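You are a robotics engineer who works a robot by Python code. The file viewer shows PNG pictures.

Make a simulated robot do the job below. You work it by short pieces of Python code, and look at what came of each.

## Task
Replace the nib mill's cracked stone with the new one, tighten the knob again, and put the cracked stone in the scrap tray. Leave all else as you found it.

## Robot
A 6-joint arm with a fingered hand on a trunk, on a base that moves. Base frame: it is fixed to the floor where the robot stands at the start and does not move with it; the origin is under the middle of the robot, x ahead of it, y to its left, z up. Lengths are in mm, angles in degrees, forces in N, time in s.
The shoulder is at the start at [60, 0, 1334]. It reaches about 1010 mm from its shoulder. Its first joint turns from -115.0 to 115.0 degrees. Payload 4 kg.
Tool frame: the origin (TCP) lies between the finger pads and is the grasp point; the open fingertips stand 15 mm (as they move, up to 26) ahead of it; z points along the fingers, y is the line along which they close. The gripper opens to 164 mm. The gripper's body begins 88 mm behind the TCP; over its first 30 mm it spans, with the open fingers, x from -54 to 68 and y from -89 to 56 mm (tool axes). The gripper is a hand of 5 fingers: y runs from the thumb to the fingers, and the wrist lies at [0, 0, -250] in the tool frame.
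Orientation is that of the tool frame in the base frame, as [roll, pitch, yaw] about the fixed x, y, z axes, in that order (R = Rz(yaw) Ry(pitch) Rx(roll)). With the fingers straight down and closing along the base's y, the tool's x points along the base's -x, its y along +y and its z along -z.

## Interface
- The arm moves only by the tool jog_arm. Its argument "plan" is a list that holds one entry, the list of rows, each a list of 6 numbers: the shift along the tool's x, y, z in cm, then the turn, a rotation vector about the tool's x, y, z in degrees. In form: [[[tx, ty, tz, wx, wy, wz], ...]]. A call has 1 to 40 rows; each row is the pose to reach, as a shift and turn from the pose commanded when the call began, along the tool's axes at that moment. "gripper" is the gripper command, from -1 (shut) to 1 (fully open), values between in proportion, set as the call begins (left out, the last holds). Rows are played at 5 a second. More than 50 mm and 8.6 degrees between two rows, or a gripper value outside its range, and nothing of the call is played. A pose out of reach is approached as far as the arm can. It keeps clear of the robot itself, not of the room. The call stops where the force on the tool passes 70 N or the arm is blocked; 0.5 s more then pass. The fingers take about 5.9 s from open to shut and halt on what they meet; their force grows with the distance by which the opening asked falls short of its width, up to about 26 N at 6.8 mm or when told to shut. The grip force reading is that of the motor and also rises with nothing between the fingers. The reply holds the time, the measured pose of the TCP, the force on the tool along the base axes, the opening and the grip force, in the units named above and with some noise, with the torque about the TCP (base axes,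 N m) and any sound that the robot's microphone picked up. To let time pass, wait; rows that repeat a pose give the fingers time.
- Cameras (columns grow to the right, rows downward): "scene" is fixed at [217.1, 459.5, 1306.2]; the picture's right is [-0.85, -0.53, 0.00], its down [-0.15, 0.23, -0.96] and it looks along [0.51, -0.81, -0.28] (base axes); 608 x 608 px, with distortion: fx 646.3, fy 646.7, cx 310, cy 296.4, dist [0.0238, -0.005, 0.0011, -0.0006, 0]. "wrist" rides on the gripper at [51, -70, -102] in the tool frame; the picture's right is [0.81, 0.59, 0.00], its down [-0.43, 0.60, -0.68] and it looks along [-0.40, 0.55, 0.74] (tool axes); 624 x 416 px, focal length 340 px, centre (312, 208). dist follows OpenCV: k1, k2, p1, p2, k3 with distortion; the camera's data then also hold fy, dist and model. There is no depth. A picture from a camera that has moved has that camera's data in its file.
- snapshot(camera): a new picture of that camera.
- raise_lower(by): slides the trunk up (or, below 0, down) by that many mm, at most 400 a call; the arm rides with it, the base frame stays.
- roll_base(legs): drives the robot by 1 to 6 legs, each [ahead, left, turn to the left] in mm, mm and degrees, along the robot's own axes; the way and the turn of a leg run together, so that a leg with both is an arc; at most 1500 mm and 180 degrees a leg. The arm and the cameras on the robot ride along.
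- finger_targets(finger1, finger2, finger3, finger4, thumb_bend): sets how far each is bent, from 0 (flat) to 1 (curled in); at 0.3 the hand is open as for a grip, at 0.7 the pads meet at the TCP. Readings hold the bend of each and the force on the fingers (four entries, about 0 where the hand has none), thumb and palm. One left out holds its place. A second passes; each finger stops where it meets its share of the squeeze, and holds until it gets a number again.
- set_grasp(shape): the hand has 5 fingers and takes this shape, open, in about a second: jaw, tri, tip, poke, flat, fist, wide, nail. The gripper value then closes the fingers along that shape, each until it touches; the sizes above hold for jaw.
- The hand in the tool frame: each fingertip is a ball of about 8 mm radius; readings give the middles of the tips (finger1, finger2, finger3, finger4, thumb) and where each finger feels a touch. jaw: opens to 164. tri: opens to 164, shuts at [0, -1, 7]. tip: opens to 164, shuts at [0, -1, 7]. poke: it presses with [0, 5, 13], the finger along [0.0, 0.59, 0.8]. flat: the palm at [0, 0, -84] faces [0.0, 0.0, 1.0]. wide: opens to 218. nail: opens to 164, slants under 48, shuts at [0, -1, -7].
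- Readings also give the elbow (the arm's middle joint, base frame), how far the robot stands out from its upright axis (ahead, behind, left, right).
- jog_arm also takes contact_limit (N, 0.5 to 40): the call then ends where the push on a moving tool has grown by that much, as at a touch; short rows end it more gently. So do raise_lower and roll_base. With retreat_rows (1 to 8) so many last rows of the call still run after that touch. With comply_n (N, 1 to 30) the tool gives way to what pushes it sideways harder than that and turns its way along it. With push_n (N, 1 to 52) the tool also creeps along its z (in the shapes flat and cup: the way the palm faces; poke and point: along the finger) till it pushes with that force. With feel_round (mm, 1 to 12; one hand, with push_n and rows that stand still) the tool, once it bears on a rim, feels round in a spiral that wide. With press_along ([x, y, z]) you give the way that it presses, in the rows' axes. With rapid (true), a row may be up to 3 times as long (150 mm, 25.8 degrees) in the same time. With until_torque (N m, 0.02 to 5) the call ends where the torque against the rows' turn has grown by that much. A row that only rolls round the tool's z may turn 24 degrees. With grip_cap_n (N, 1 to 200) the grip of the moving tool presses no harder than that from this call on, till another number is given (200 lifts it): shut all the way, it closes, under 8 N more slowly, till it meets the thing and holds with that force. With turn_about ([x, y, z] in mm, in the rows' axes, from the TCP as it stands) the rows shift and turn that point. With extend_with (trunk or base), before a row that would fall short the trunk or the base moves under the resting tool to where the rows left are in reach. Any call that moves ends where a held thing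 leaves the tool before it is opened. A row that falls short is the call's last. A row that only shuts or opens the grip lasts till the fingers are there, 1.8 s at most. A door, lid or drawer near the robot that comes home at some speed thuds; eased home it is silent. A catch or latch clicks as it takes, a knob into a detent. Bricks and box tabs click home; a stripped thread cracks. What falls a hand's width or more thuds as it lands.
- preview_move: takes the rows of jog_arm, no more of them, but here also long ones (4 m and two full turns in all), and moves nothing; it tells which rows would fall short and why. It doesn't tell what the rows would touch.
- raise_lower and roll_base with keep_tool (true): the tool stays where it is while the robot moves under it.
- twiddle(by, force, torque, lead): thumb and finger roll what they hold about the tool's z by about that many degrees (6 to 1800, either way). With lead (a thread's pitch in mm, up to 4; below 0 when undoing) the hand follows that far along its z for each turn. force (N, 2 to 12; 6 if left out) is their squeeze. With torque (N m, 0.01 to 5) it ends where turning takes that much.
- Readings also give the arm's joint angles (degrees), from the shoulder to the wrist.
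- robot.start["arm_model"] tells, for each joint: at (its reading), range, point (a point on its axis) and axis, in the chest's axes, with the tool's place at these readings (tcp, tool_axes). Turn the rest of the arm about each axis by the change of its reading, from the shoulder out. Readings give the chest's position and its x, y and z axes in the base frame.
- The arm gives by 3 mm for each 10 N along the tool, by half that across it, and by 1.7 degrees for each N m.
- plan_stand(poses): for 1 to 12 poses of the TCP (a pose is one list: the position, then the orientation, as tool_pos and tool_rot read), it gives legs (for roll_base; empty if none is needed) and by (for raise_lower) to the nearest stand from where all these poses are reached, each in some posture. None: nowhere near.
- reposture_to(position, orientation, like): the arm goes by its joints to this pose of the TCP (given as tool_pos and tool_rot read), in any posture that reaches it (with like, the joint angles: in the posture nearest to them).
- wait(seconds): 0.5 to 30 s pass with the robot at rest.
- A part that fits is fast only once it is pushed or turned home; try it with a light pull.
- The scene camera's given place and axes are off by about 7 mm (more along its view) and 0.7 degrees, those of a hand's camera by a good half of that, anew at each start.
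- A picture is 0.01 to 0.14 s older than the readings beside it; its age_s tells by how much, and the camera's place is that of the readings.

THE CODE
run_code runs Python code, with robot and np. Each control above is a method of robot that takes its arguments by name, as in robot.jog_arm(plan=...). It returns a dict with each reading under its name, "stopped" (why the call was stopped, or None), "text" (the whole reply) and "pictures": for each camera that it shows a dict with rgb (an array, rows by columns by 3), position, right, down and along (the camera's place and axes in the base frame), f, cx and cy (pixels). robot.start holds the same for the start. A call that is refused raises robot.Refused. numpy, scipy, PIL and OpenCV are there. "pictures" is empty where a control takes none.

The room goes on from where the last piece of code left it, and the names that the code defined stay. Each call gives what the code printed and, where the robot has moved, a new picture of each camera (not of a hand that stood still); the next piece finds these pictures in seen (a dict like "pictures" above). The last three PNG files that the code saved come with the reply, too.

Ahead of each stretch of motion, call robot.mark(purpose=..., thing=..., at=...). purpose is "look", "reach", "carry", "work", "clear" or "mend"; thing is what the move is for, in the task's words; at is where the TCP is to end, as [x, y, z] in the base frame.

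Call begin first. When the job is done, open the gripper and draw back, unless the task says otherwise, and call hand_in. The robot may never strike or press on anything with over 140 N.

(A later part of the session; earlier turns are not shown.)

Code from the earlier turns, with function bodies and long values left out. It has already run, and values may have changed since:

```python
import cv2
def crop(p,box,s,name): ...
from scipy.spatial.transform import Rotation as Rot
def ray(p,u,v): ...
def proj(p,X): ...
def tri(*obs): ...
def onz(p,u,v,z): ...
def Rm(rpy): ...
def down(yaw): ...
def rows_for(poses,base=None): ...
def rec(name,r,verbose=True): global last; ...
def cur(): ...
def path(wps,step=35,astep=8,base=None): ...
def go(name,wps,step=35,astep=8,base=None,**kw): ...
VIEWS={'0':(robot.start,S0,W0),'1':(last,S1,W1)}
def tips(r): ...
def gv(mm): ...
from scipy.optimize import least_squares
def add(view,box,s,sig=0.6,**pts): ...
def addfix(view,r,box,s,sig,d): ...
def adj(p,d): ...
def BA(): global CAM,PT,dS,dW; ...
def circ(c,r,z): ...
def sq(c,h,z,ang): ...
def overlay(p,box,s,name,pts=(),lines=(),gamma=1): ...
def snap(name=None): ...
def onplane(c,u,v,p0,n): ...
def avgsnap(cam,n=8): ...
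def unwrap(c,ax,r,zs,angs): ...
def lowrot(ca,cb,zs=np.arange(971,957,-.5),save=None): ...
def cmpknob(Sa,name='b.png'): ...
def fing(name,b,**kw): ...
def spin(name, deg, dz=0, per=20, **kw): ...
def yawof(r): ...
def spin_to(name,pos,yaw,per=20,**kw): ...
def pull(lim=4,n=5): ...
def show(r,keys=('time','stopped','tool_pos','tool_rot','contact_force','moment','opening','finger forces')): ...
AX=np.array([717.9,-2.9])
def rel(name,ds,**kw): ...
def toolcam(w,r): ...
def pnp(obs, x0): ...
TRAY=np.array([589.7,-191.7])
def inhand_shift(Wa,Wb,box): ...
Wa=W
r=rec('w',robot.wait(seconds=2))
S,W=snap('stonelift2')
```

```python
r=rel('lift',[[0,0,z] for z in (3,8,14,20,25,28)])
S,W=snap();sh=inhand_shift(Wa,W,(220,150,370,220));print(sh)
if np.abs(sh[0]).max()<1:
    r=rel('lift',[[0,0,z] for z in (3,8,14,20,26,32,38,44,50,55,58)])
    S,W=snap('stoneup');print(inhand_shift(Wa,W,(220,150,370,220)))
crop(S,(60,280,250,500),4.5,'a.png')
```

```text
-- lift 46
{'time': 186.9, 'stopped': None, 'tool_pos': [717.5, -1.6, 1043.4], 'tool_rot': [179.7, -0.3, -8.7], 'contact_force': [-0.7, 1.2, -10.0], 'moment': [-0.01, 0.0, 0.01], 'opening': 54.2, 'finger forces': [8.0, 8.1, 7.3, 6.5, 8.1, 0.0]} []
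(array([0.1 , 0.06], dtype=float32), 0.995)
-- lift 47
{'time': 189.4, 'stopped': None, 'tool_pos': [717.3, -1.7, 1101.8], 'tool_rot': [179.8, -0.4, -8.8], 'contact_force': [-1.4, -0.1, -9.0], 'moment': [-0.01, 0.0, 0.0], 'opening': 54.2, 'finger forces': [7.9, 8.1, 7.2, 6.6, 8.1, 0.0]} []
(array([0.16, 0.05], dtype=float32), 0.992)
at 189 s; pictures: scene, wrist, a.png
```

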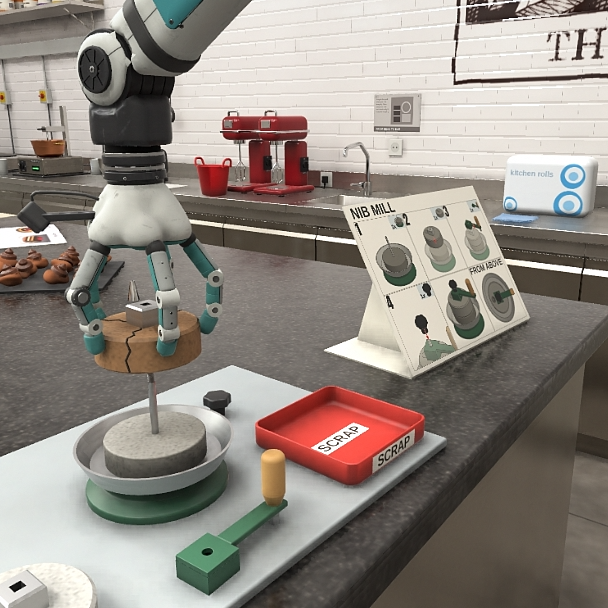

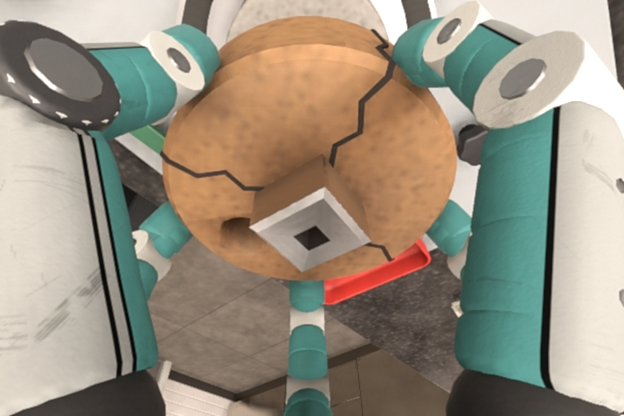

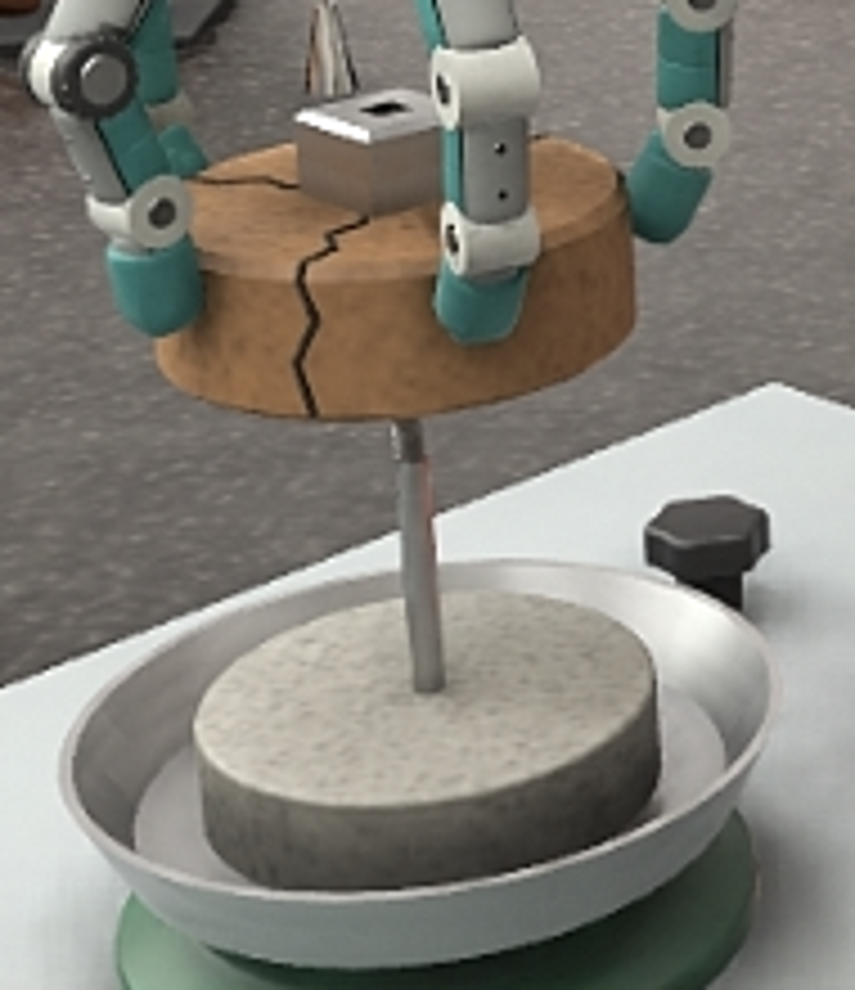

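```python
from scipy.interpolate import PchipInterpolator
from scipy.spatial.transform import Slerp
def flow(name,pts,Rend,n,**kw):
    p,R=cur();P_=np.array([p]+[np.array(q,float) for q in pts])
    s=np.r_[0,np.cumsum(np.linalg.norm(np.diff(P_,axis=0),axis=1))];s/=s[-1]
    f=PchipInterpolator(s,P_);t=np.arange(1,n+1)
    v=np.minimum(np.minimum(t,n+1-t)/min(5,n/3),1);u=np.cumsum(v)/v.sum()
    sl=Slerp([0,1],Rot.concatenate([R,Rend]))
    return rec(name,robot.jog_arm(plan=[rows_for([(f(x),sl(min(x,1))) for x in u])],**kw))
r=flow('totray',[[680,-58,1098],[612,-160,1050],[*TRAY,990],[*TRAY,958]],down(-8.5),22)
S,W=snap();print(inhand_shift(Wa,W,(220,150,370,220)))
r=go('setstone',[([*TRAY,943],down(-8.5),1.5)],contact_limit=9)
S,W=snap('stoneset');crop(S,(240,330,460,500),4.5,'a.png')
```

```text
-- totray 48
{'time': 194.9, 'stopped': None, 'tool_pos': [590.9, -189.8, 957.4], 'tool_rot': [-179.8, 0.0, -8.6], 'contact_force': [-0.8, -0.6, -9.0], 'moment': [0.0, 0.02, 0.0], 'opening': 54.2, 'finger forces': [7.9, 8.1, 7.4, 6.5, 8.0, 0.1]} []
(array([0.32, 0.1 ], dtype=float32), 0.977)
-- setstone 49
{'time': 197.3, 'stopped': "stopped in row 9: the force on the tool changed by as much as was asked; the commanded pose now lies on the row's line, as far along as the tool got", 'tool_pos': [589.8, -191.2, 949.6], 'tool_rot': [179.5, -0.4, -8.5], 'contact_force': [-0.3, 0.2, -6.4], 'moment': [-0.09, -0.08, -0.01], 'opening': 54.2, 'finger forces': [8.1, 8.2, 7.5, 6.9, 8.5, 0.0]} []
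at 197 s; pictures: scene, wrist, a.png
```

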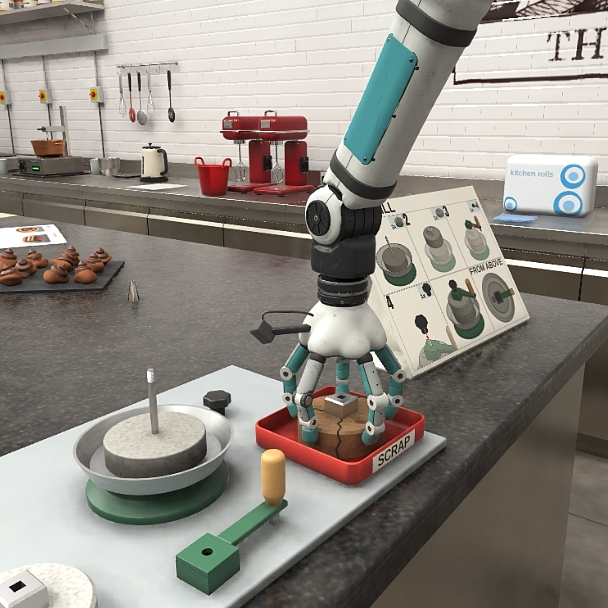

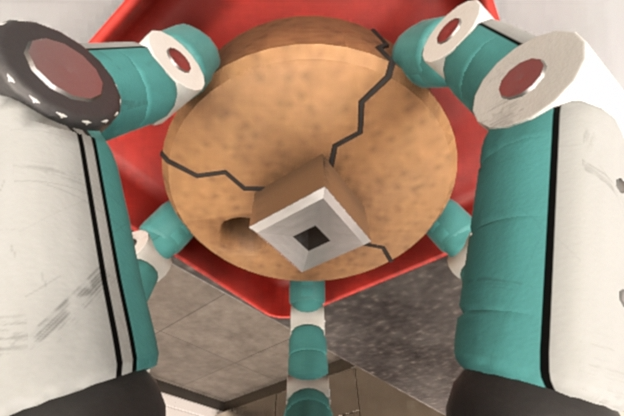

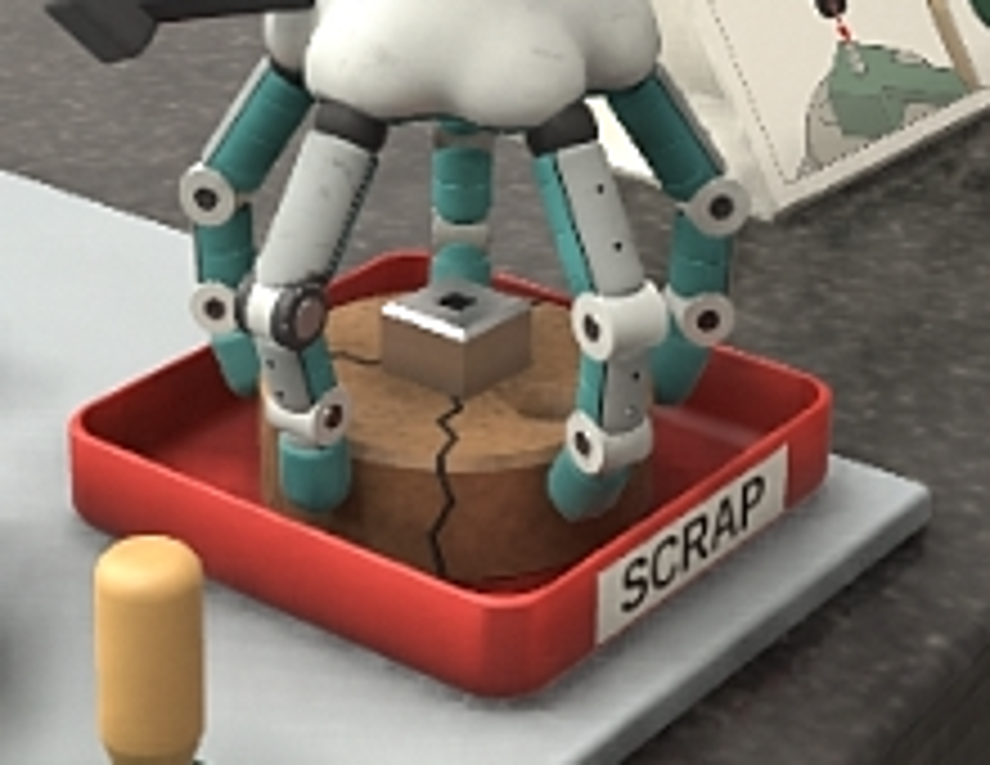

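```python
r=rel('settle',[[0,0,-1],[0,0,-2]])
robot.mark(purpose='clear',thing='cracked stone',at=[590,-190,1010])
r=fing('open',0.42)
r=flow('up',[[*TRAY,975],[591,-182,1015]],down(-8.5),5)
S,W=snap('stoneleft');crop(S,(240,330,460,500),4.5,'a.png')
NS=np.array([640,219.2])
robot.mark(purpose='reach',thing='new stone',at=[640,219,932])
r=rec('jaw',robot.set_grasp(shape='jaw'))
r=flow('tonew',[[585,-120,1045],[585,0,1055],[610,140,1045],[*NS,1010]],down(-8.5),16,gripper=gv(138))
S,W=snap('overnew')
overlay(W,(180,0,440,240),4,'c.png',lines=[circ(NS,54.5,943),sq(NS,15,964,-8.5)],gamma=2)
```

```text
-- settle 50
{'time': 197.9, 'stopped': None, 'tool_pos': [589.8, -191.1, 949.2], 'tool_rot': [179.7, -0.2, -8.6], 'contact_force': [0.1, -0.8, -1.9], 'moment': [-0.22, -0.1, 0.02], 'opening': 54.2, 'finger forces': [8.1, 8.3, 7.5, 6.9, 8.2, 0.0]} []
-- open 51
{'time': 199.2, 'stopped': None, 'tool_pos': [588.7, -193.0, 947.3], 'tool_rot': [-180.0, -0.1, -8.5], 'contact_force': [0.3, 0.5, 0.5], 'moment': [-0.03, 0.0, -0.03], 'opening': 61.3, 'finger forces': [0.0, 0.0, 0.0, 0.0, 0.0, 0.1]} []
-- up 52
{'time': 200.7, 'stopped': None, 'tool_pos': [591.0, -180.3, 1016.6], 'tool_rot': [-180.0, -0.1, -8.5], 'contact_force': [0.5, 1.0, 0.1], 'moment': [-0.01, -0.01, 0.0], 'opening': 61.1, 'finger forces': [0.1, 0.1, 0.1, 0.0, 0.0, 0.0]} []
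-- jaw 53
{'time': 201.6, 'stopped': None, 'tool_pos': [591.1, -180.6, 1016.9], 'tool_rot': [-180.0, -0.1, -8.5], 'contact_force': [0.2, 1.2, -0.1], 'moment': [0.01, 0.0, 0.01], 'opening': 160.7, 'finger forces': [0.1, 0.1, 0.0, 0.1, 0.1, 0.0]} []
-- tonew 54
{'time': 205.9, 'stopped': None, 'tool_pos': [640.6, 218.6, 1009.2], 'tool_rot': [-179.9, 0.4, -8.4], 'contact_force': [0.5, -0.5, -0.1], 'moment': [0.05, 0.0, 0.0], 'opening': 136.1, 'finger forces': [0.0, 0.1, 0.1, 0.0, 0.1, 0.1]} []
at 206 s; pictures: scene, wrist, a.png, c.png
```

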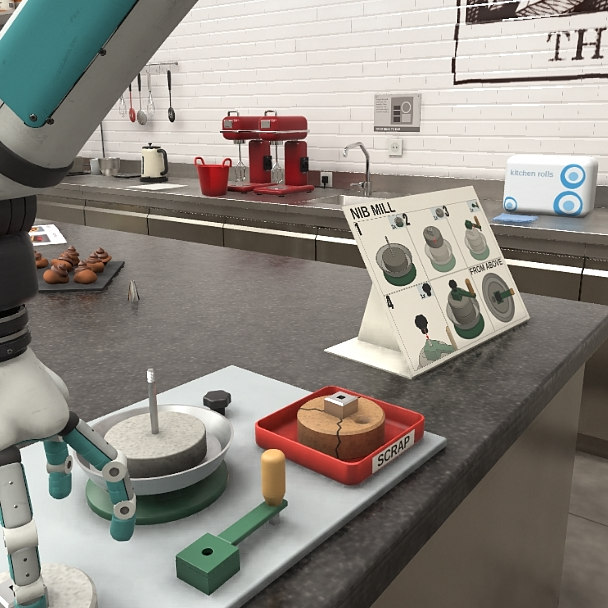

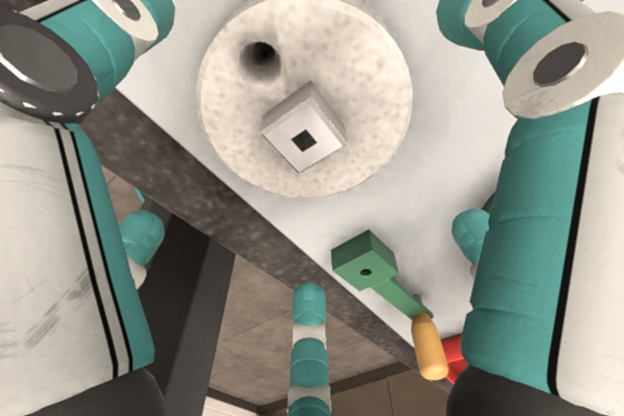

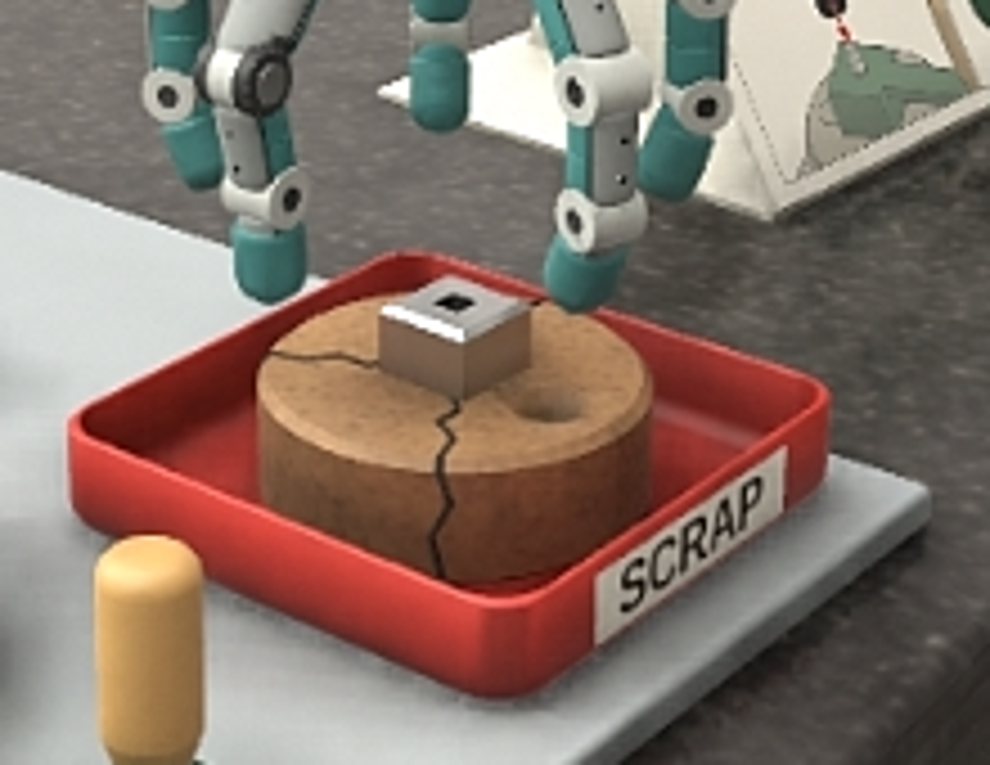

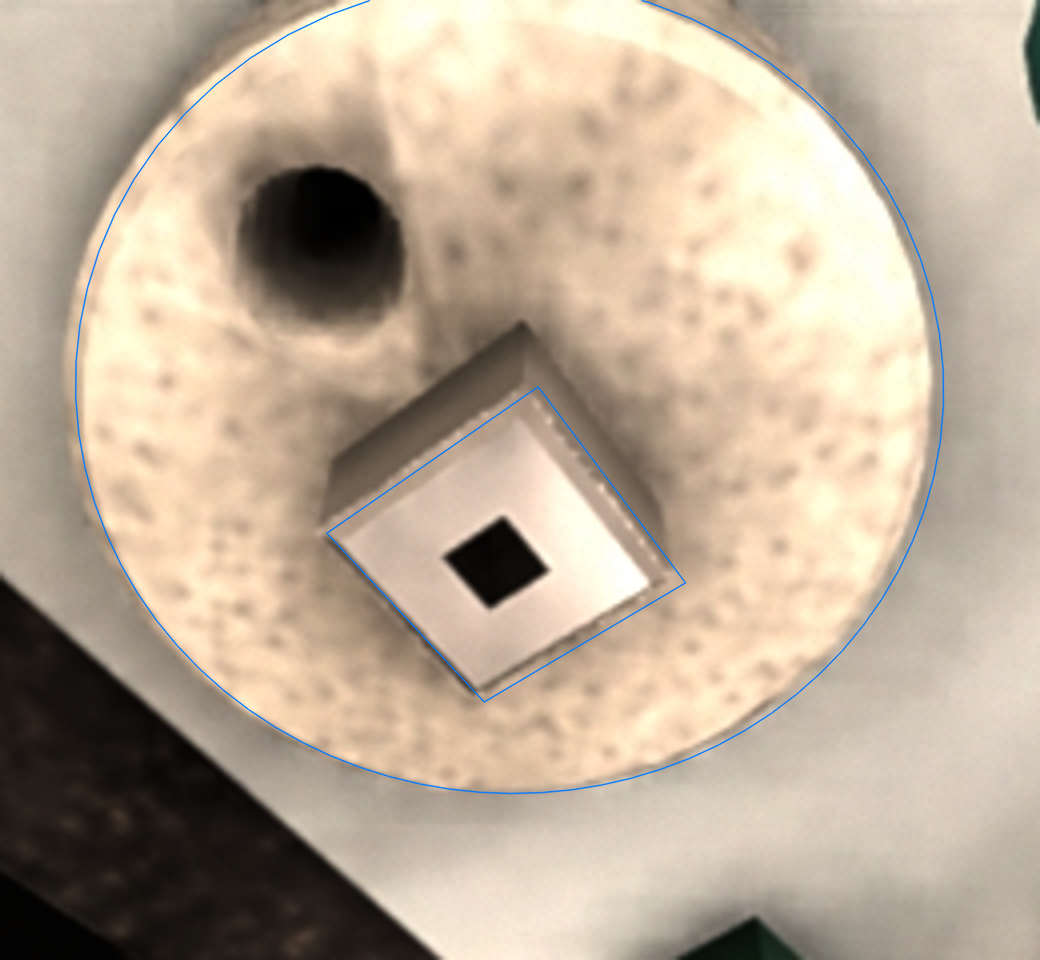

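```python
Q=np.array([onz(W,180+u/4,v/4,966) for u,v in [(503,514),(552,570),(490,611),(441,557)]]);print(Q,Q.mean(0))
NS=np.array([639.2,220.0])
r=flow('atnew',[[*NS,975],[*NS,932]],down(-8.5),9,gripper=gv(124))
r=rec('grip',robot.jog_arm(plan=[[[0]*6]*8],gripper=-1));print(r['text'])
S,W=snap('newgrip')
```

```text
[[644.4 224.5 966. ]
 [643.4 215.3 966. ]
 [634.2 216.5 966. ]
 [635.4 225.6 966. ]] [639.35  220.475 966.   ]
-- atnew 55
{'time': 208.0, 'stopped': None, 'tool_pos': [640.1, 217.8, 930.4], 'tool_rot': [179.8, -0.1, -8.6], 'contact_force': [0.1, -0.4, 0.4], 'moment': [0.01, -0.01, 0.01], 'opening': 123.9, 'finger forces': [0.0, 0.0, 0.0, 0.1, 0.0, 0.1]} []
-- grip 56
{'time': 211.0, 'stopped': None, 'tool_pos': [640.5, 217.9, 930.3], 'tool_rot': [179.8, -0.2, -8.7], 'contact_force': [1.2, -0.1, 0.1], 'moment': [0.02, 0.0, -0.08], 'opening': 102.2, 'finger forces': [22.9, 22.4, 22.6, 22.8, 23.4, 0.0]} []
time: 211.0
tool_pos: [640.5, 217.9, 930.3]
tool_rot: [179.8, -0.2, -8.7]
contact_force: [1.2, -0.1, 0.1]
mean force: [0.74, 0.11, -0.01]
moment: [0.02, 0.0, -0.08]
opening: 102.2
grip_force: 26.6
shape: jaw
bend: [0.46, 0.46, 0.46, 0.45, 0.45]
finger forces: [22.9, 22.4, 22.6, 22.8, 23.4, 0.0]
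fingertips: [[54.7, -18.0, 6.0], [34.0, 46.3, 6.3], [-33.5, 46.2, 6.2], [-56.2, -18.5, 5.6], [0.0, -61.6, 6.7]]
touch: [[50.8, -16.1, 6.0], [29.8, 43.0, 6.2], [-31.0, 43.0, 6.2], [-50.6, -17.0, 6.2], [-0.6, -57.3, 5.8]]
joint angles: [-20.7, 61.3, 0.0, 79.2, -0.3, 39.3, 119.6]
elbow: [364.3, 118.7, 1472.6]
joints allow a turn about the tool's z of: [50.0, -290.0]
trunk travel left (down, up): [-862.0, 128.0]
robot x, y, heading: [0.4, -5.8, 0.1]
stands out: [726.0, 308.0, 309.0, 308.0]
chest position: [1.8, 1.9, 1333.5]
chest axes: [[1.0, 0.0, -0.0024], [0.0, 1.0, -0.0019], [0.0024, 0.0019, 1.0]]
at 211 s; pictures: scene, wrist
```

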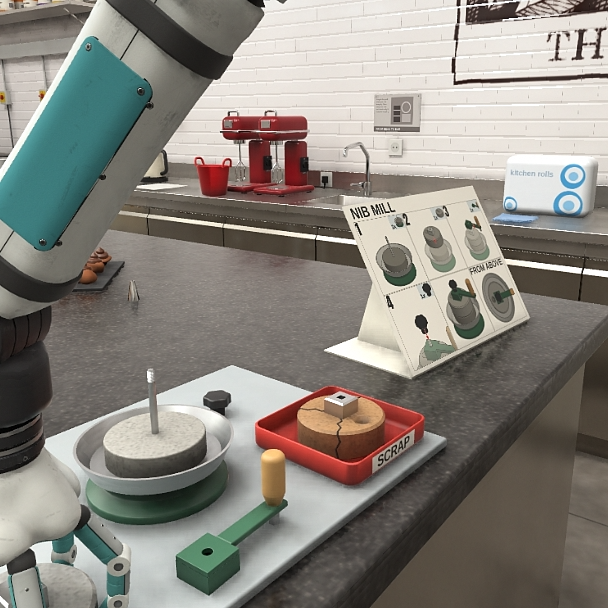

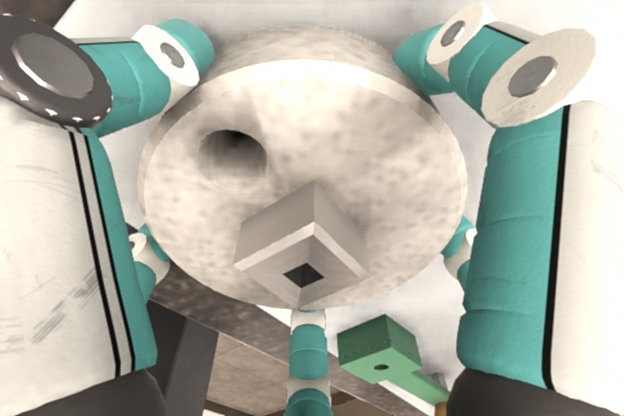

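```python
Wa=W
robot.mark(purpose='carry',thing='new stone',at=[718,-4,995])
r=flow('tospindle',[[640.5,218,975],[652,185,1050],[690,75,1092],[718.3,-4.8,1086]],down(-8.5),20)
S,W=snap('newover');print(inhand_shift(Wa,W,(200,120,370,290)))
Wv=avgsnap('wrist',4);Sv=avgsnap('scene',6)
crop(Wv,(220,160,390,320),6,'a.png');crop(Sv,(70,280,240,460),6,'b.png')
crop(VIEWS['stoneup'][2],(230,140,400,300),6,'c.png')
```

```text
-- tospindle 57
{'time': 215.5, 'stopped': None, 'tool_pos': [717.2, -5.5, 1086.5], 'tool_rot': [179.8, 0.0, -8.5], 'contact_force': [0.3, 0.2, -9.4], 'moment': [-0.02, 0.03, 0.01], 'opening': 101.9, 'finger forces': [22.6, 23.4, 24.9, 24.0, 23.9, 0.0]} []
(array([0.68, 0.28], dtype=float32), 0.986)
at 216 s; pictures: scene, wrist, a.png, b.png, c.png
```

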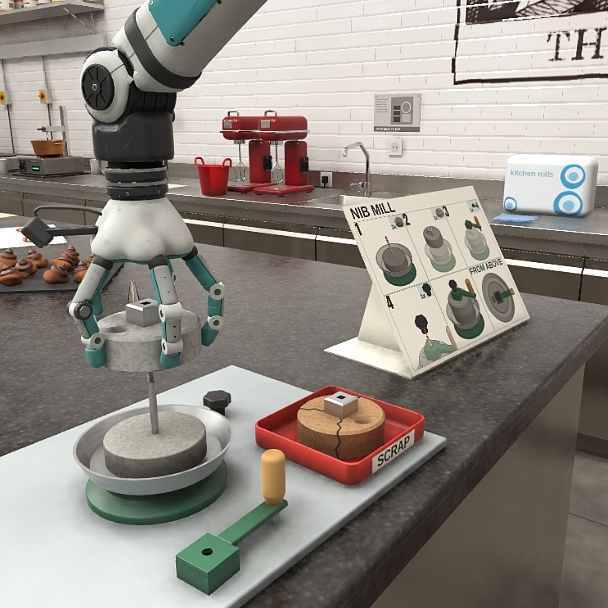

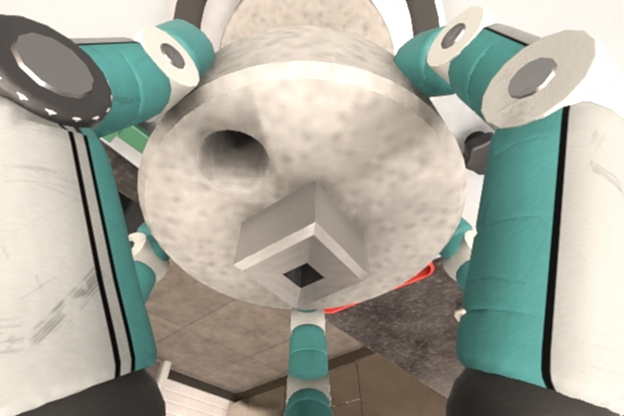

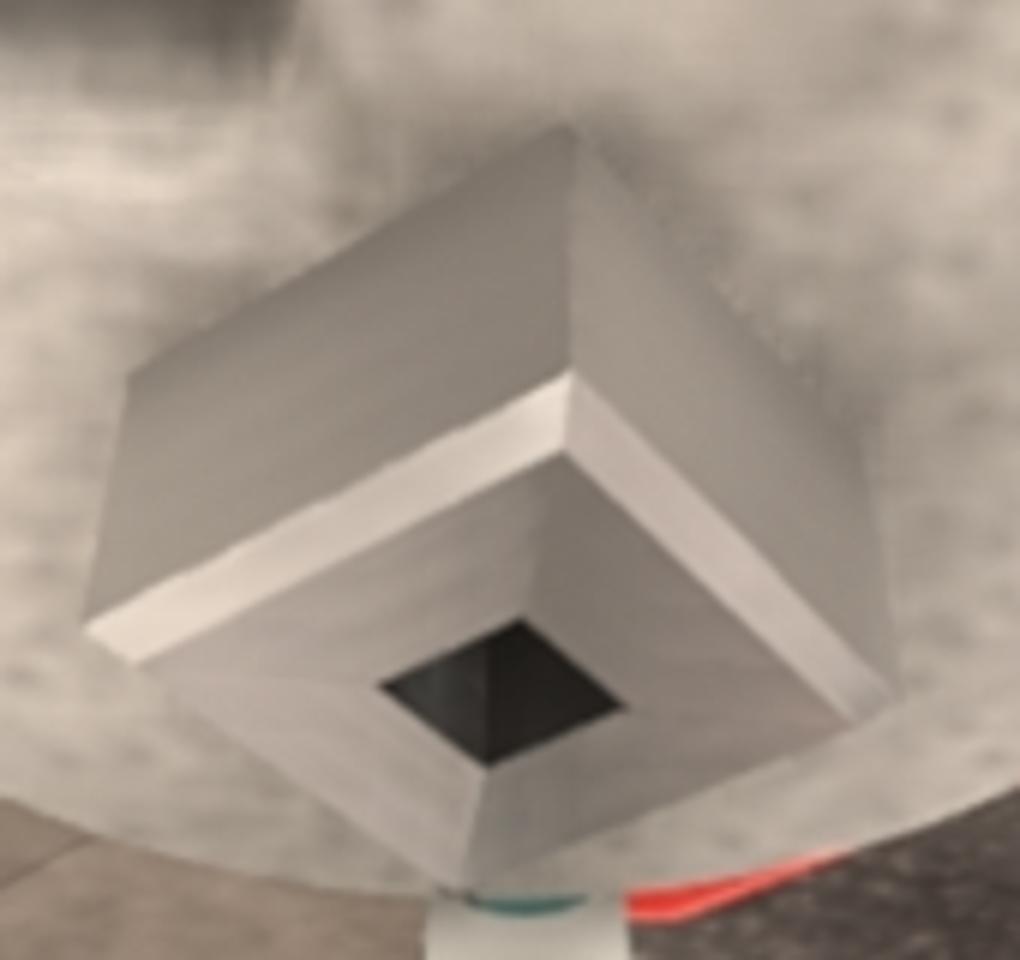

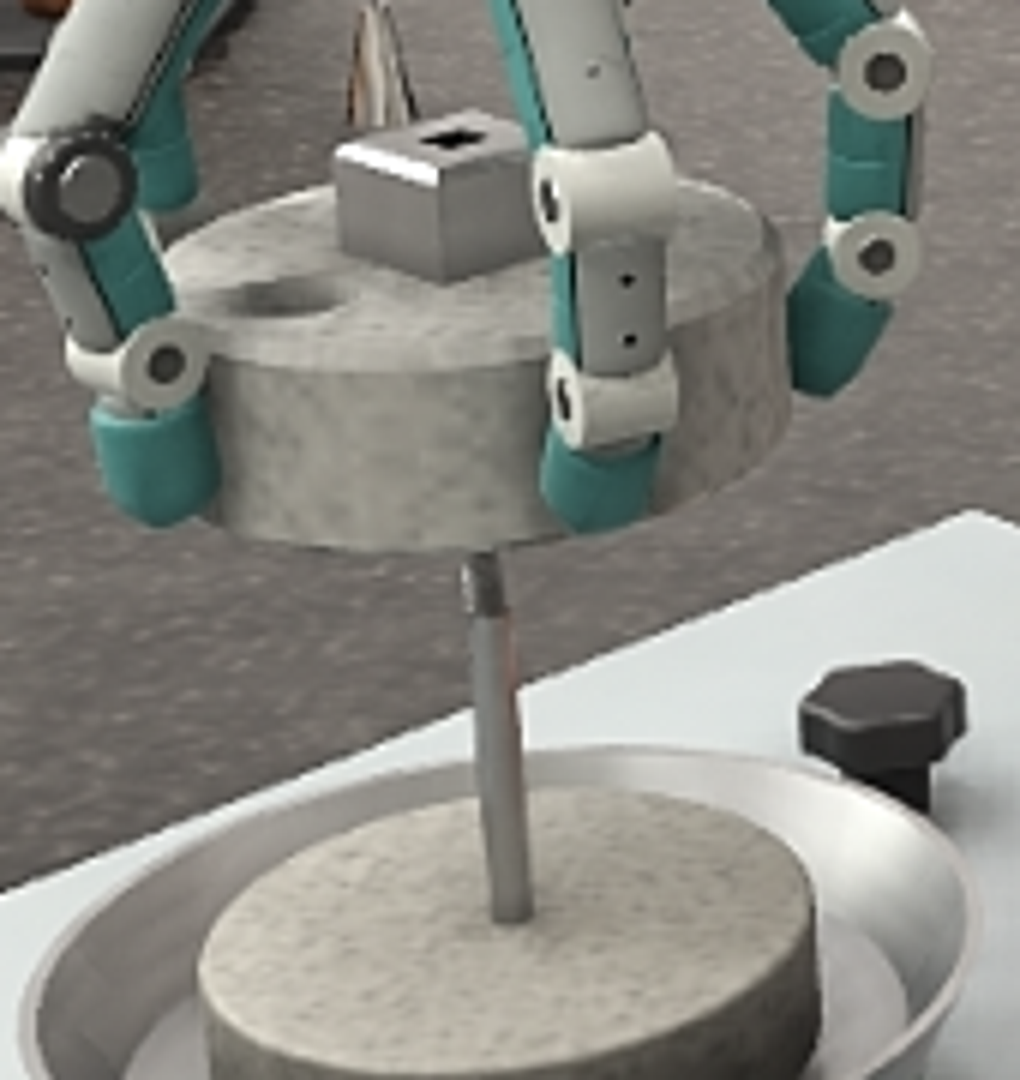

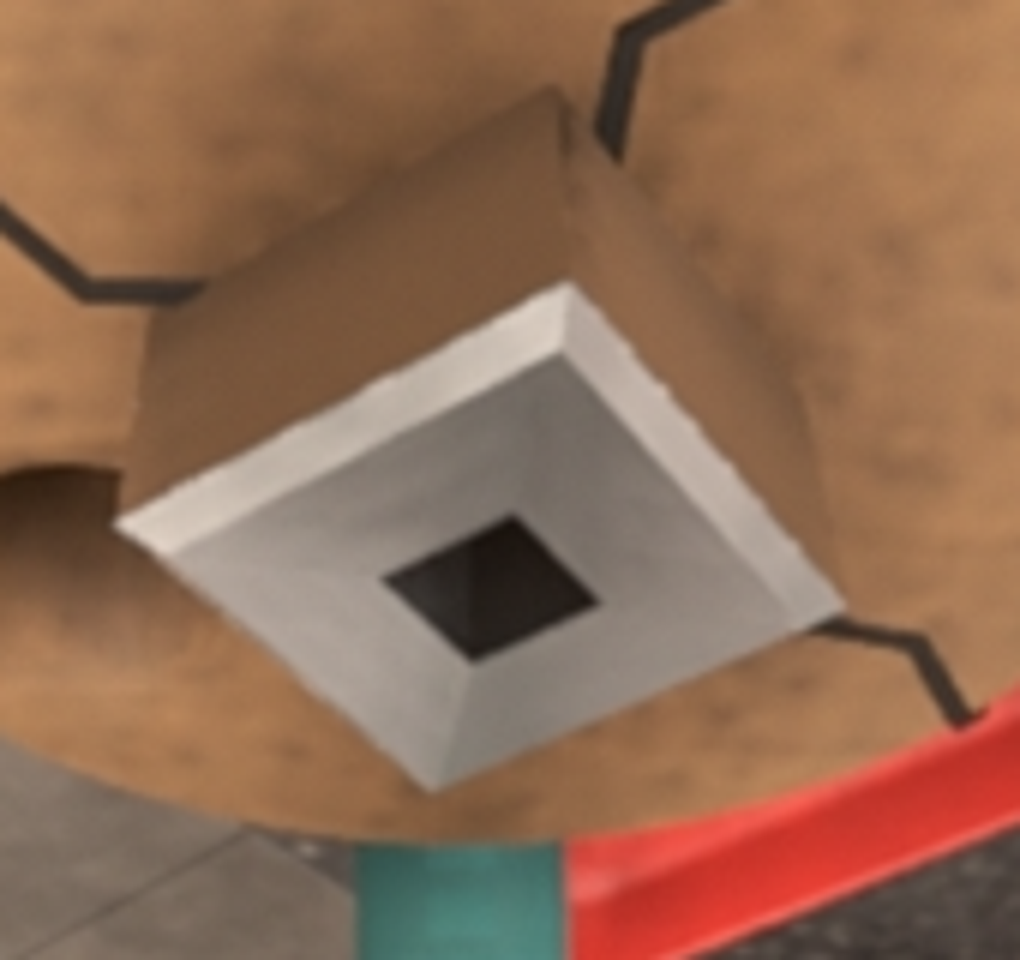

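```python
wp=lambda u,v:(Wv,220+u/6,160+v/6)
sp_=lambda u,v:(Sv,70+u/6,280+v/6)
print('hole',tri(wp(503,695),sp_(452,138)))
def stone_res(x,obs,edges):
    R=Rot.from_euler('zxy',x[3:6],degrees=True);hb,ht,hh,zc,zb=x[6:11]
    M={}
    for nm,(a,b) in dict(C=(1,1),A=(-1,1),D=(1,-1),B=(-1,-1)).items():
        M[nm+'t']=(a*ht,b*ht,0);M[nm+'c']=(a*hb,b*hb,-zc);M[nm+'b']=(a*hb,b*hb,-zb);M[nm+'h']=(a*hh,b*hh,0)
    M['O']=(0,0,0)
    r=[proj(c,x[:3]+R.apply(M[k]))[0]-(u,v) for k,(c,u,v) in obs]
    a=np.linspace(0,2*np.pi,1441)
    for zi,(c,u,v) in edges:
        uv=proj(c,x[:3]+R.apply(np.stack([x[11]*np.cos(a),x[11]*np.sin(a),0*a-x[12+zi]],1)))
        i=np.argmin(np.linalg.norm(uv[:-1]-(u,v),axis=1));t=uv[i+1]-uv[i];t/=np.linalg.norm(t)
        r.append([t[0]*(v-uv[i,1])-t[1]*(u-uv[i,0])])
    return np.concatenate(r)
obs=[('Ch',wp(522,617)),('Ah',wp(376,686)),('Dh',wp(630,706)),('Bh',wp(487,769)),('Ct',wp(562,449)),('At',wp(135,665)),('Dt',wp(853,725)),('Cc',wp(571,370)),('Ac',wp(83,630)),('Dc',wp(897,697)),('Cb',wp(571,118)),('Ab',wp(129,373)),
('O',sp_(452,138)),('Ac',sp_(438,186)),('Ab',sp_(443,283)),('Cc',sp_(333,157)),('Cb',sp_(339,251))]
edges=[(1,sp_(300,545)),(1,sp_(400,551)),(1,sp_(520,545)),(1,sp_(700,497)),(1,sp_(760,463)),(1,sp_(230,528)),(0,sp_(300,371)),(0,sp_(400,373)),(0,sp_(500,366)),(0,sp_(720,310)),(0,(Wv,139,190)),(0,(Wv,467,185)),(0,(Wv,305,61))]
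s=least_squares(stone_res,[717,-3,1122,-8,0,0,15,13,4.6,2,20,54.5,23,55],args=(obs,edges));print(s.x.round(2),np.abs(s.fun).max().round(2),s.fun.round(1))
R_=Rot.from_euler('zxy',s.x[3:6],degrees=True);bot=s.x[:3]+R_.apply([0,0,-s.x[13]]);print('bore bottom',bot)
L=[s.x[:3]+R_.apply(circ((0,0),s.x[11],-z)) for z in s.x[12:14]]+[circ(AX,4,z) for z in (975,1000,1033)]+[circ(AX,54.5,974)]
overlay(Sv,(70,280,240,470),6,'a.png',[bot],L);overlay(Wv,(120,0,490,320),3,'b.png',[bot],L)
```

```text
hole (array([ 717.9,   -3. , 1121.7]), [0.3, 0.3])
[ 7.17710e+02 -3.14000e+00  1.12119e+03 -8.58000e+00  3.50000e-01
  6.00000e-02  1.47800e+01  1.27600e+01  4.50000e+00  2.03000e+00
  1.96400e+01  5.42800e+01  2.30300e+01  5.36200e+01] 1.2 [ 0.  -0.1 -0.1 -0.2 -0.2  0.1 -0.2 -0.   0.   0.3  0.1 -0.1  0.4  0.2
  0.2  0.4 -0.  -0.7  1.2  0.1 -1.   0.8  0.5 -0.1  0.1  0.7 -0.8  0.4
 -0.3  0.9 -0.5 -0.1 -0.1  0.5 -0.2 -0.1  0.5  0.3  0.4 -0.8  0.  -0.1
 -0.1 -0.1 -0.3  0.3  0.1]
bore bottom [ 717.65481329   -2.81486484 1067.56585271]
at 216 s; pictures: a.png, b.png
```

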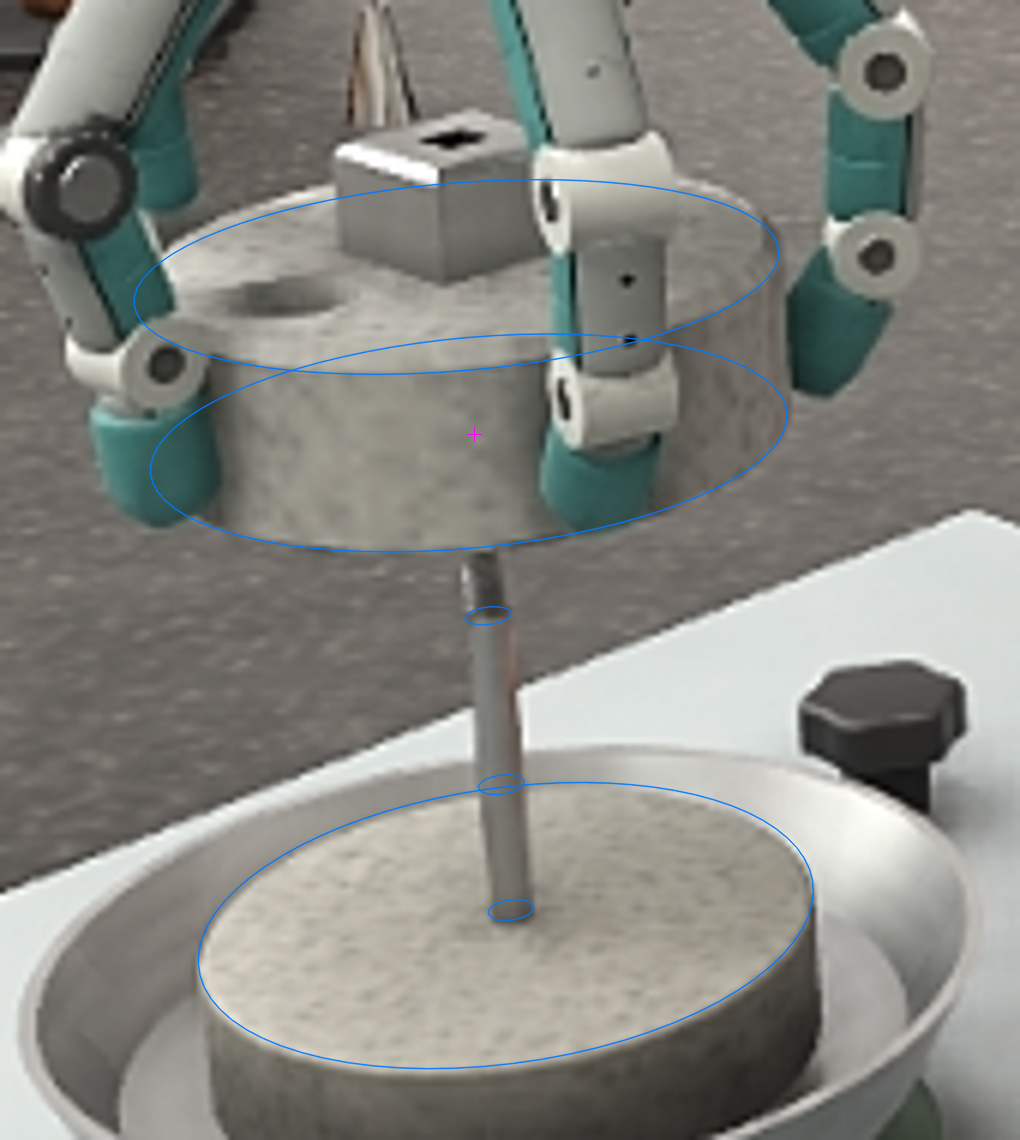

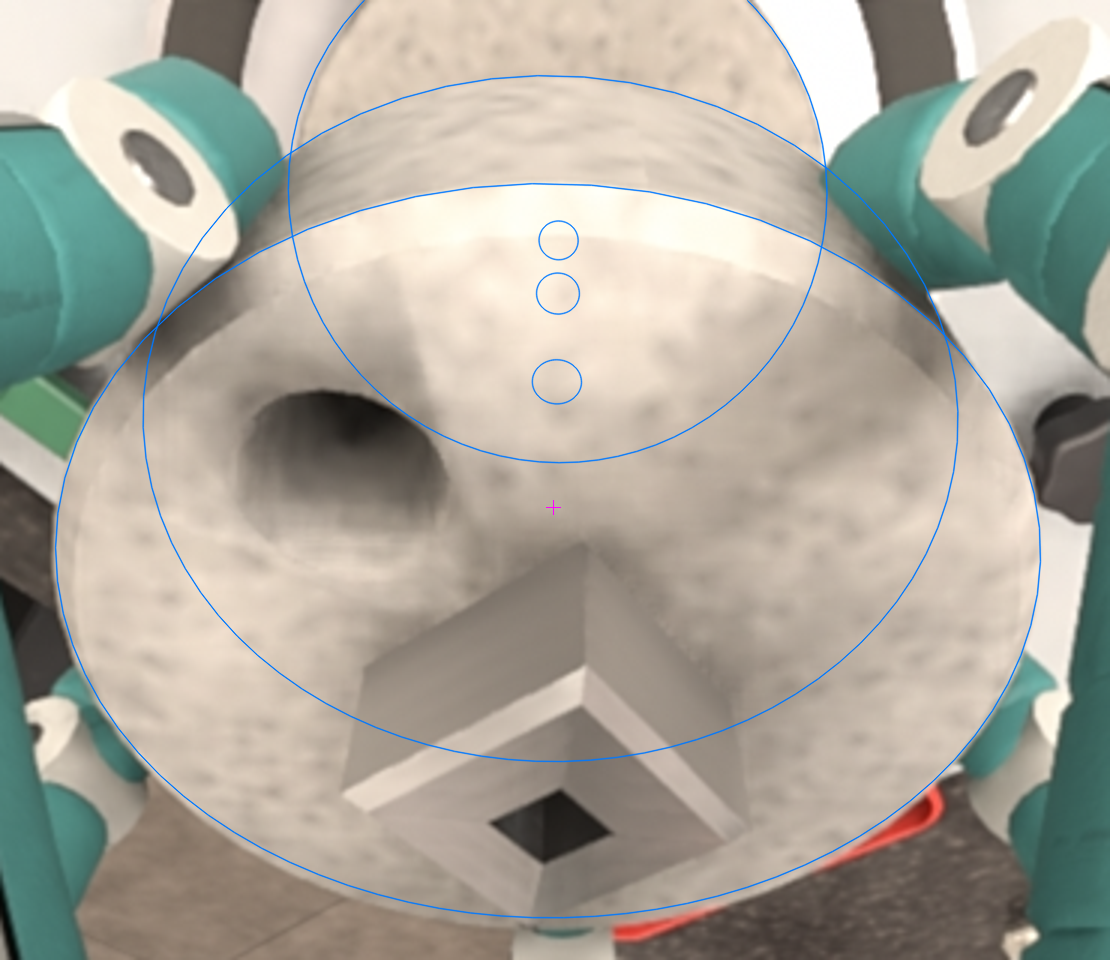

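```python
TG=np.array([717.4,-5.8])
r=rel('down',[[0.1,-.1,-z] for z in (3,7,11,14)])
e=TG-cur()[0][:2];print('err',e)
r=rel('down',[[*e,-z] for z in (1.5,3,4.5,6,7.5,9,11,13,15,18)],contact_limit=5);print(r['text'])
S,W=snap('newins');crop(S,(70,280,240,470),5,'a.png')
```

```text
-- down 58
{'time': 216.7, 'stopped': None, 'tool_pos': [717.4, -4.5, 1072.3], 'tool_rot': [179.8, 0.0, -8.5], 'contact_force': [-0.3, -1.1, -10.0], 'moment': [-0.03, -0.01, -0.01], 'opening': 101.8, 'finger forces': [23.6, 23.8, 24.4, 23.7, 23.3, 0.1]} []
err [ 0.  -1.3]
-- down 59
{'time': 219.1, 'stopped': None, 'tool_pos': [716.4, -5.1, 1054.5], 'tool_rot': [179.8, 0.0, -8.5], 'contact_force': [0.3, -0.2, -9.0], 'moment': [0.0, -0.05, 0.01], 'opening': 101.8, 'finger forces': [23.9, 24.1, 24.3, 23.7, 23.6, 0.0]} []
time: 219.1
tool_pos: [716.4, -5.1, 1054.5]
tool_rot: [179.8, 0.0, -8.5]
contact_force: [0.3, -0.2, -9.0]
moment: [0.0, -0.05, 0.01]
opening: 101.8
grip_force: 26.0
shape: jaw
bend: [0.46, 0.46, 0.46, 0.45, 0.45]
finger forces: [23.9, 24.1, 24.3, 23.7, 23.6, 0.0]
fingertips: [[54.5, -18.0, 6.1], [33.0, 46.3, 5.8], [-33.5, 46.2, 6.2], [-56.2, -18.5, 5.6], [0.2, -60.6, 5.8]]
touch: [[51.0, -16.0, 5.6], [29.9, 42.7, 6.1], [-30.1, 43.1, 5.9], [-51.4, -16.2, 5.7], [-1.0, -56.8, 5.8]]
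joint angles: [0.5, 52.9, 0.0, 73.5, -0.2, 53.4, 98.1]
elbow: [363.3, -3.2, 1514.4]
joints allow a turn about the tool's z of: [70.0, -270.0]
trunk travel left (down, up): [-862.0, 128.0]
robot x, y, heading: [0.4, -5.8, 0.1]
stands out: [805.0, 308.0, 308.0, 308.0]
chest position: [3.6, 2.1, 1333.9]
chest axes: [[1.0, 0.0, -0.0032], [0.0, 1.0, -0.0009], [0.0032, 0.0009, 1.0]]
at 219 s; pictures: scene, wrist, a.png
```

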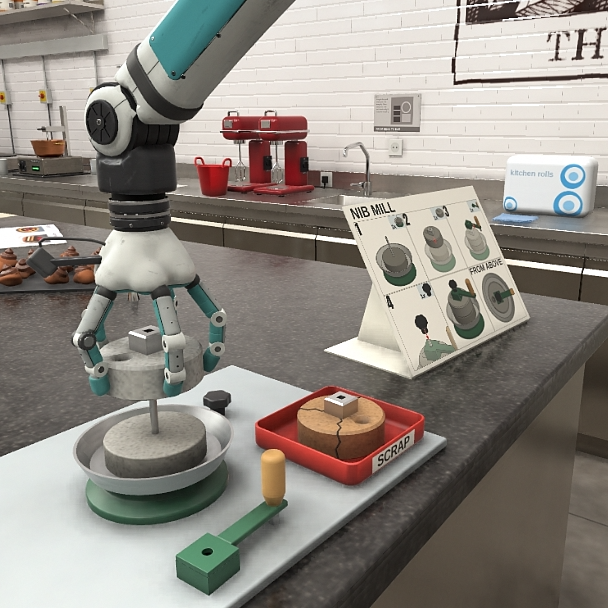

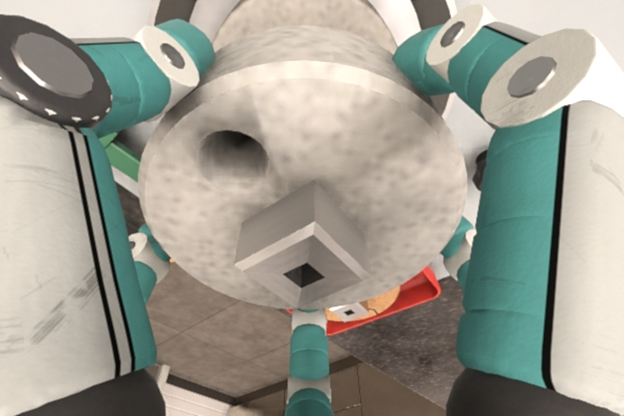

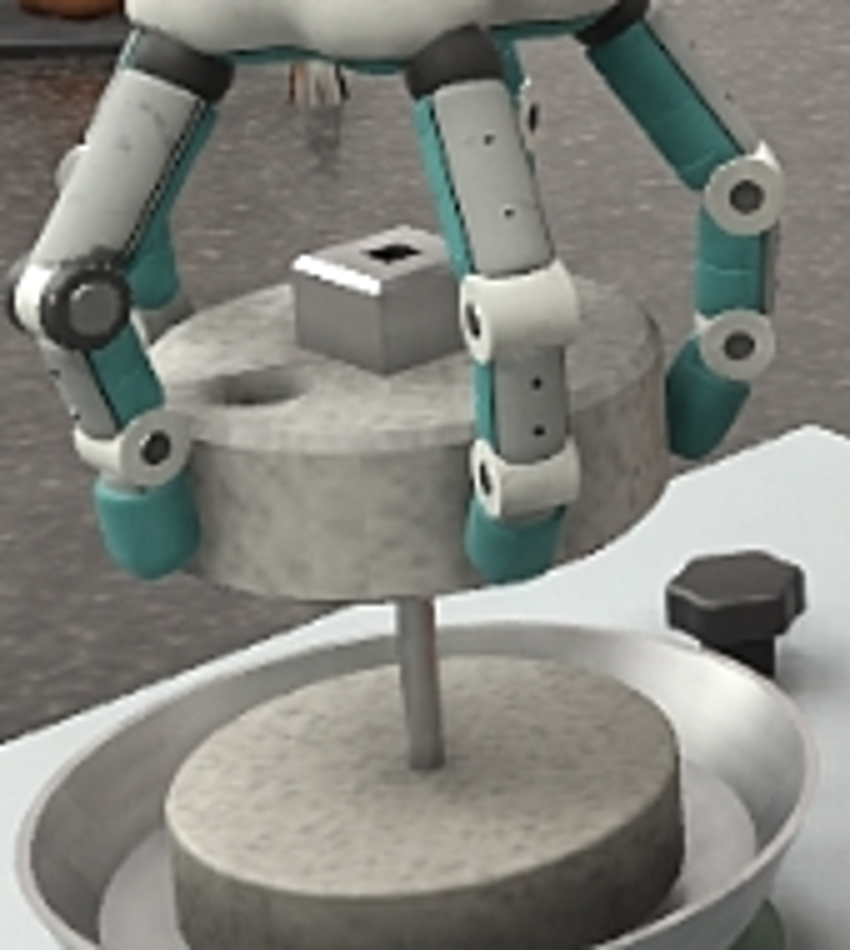

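```python
r=rel('down',[[0.3,0,-z] for z in (4,9,14,19,24,29,34,39,44,49,53,56,58,59.5,61,62.5,64,65.5,67)],contact_limit=12);print(r['text'][-160:])
S,W=snap('newset');crop(S,(70,330,240,500),5,'a.png')
```

```text
-- down 60
{'time': 223.7, 'stopped': "stopped in row 19: the force on the tool changed by as much as was asked; the commanded pose now lies on the row's line, as far along as the tool got", 'tool_pos': [717.8, -4.0, 991.6], 'tool_rot': [179.7, 0.0, -8.6], 'contact_force': [-0.3, -0.4, -7.4], 'moment': [-0.05, -0.03, -0.07], 'opening': 101.7, 'finger forces': [23.5, 25.1, 25.0, 24.0, 23.0, 0.0]} []
008, 1.0]]
stopped in row 19: the force on the tool changed by as much as was asked; the commanded pose now lies on the row's line, as far along as the tool got
at 224 s; pictures: scene, wrist, a.png
```

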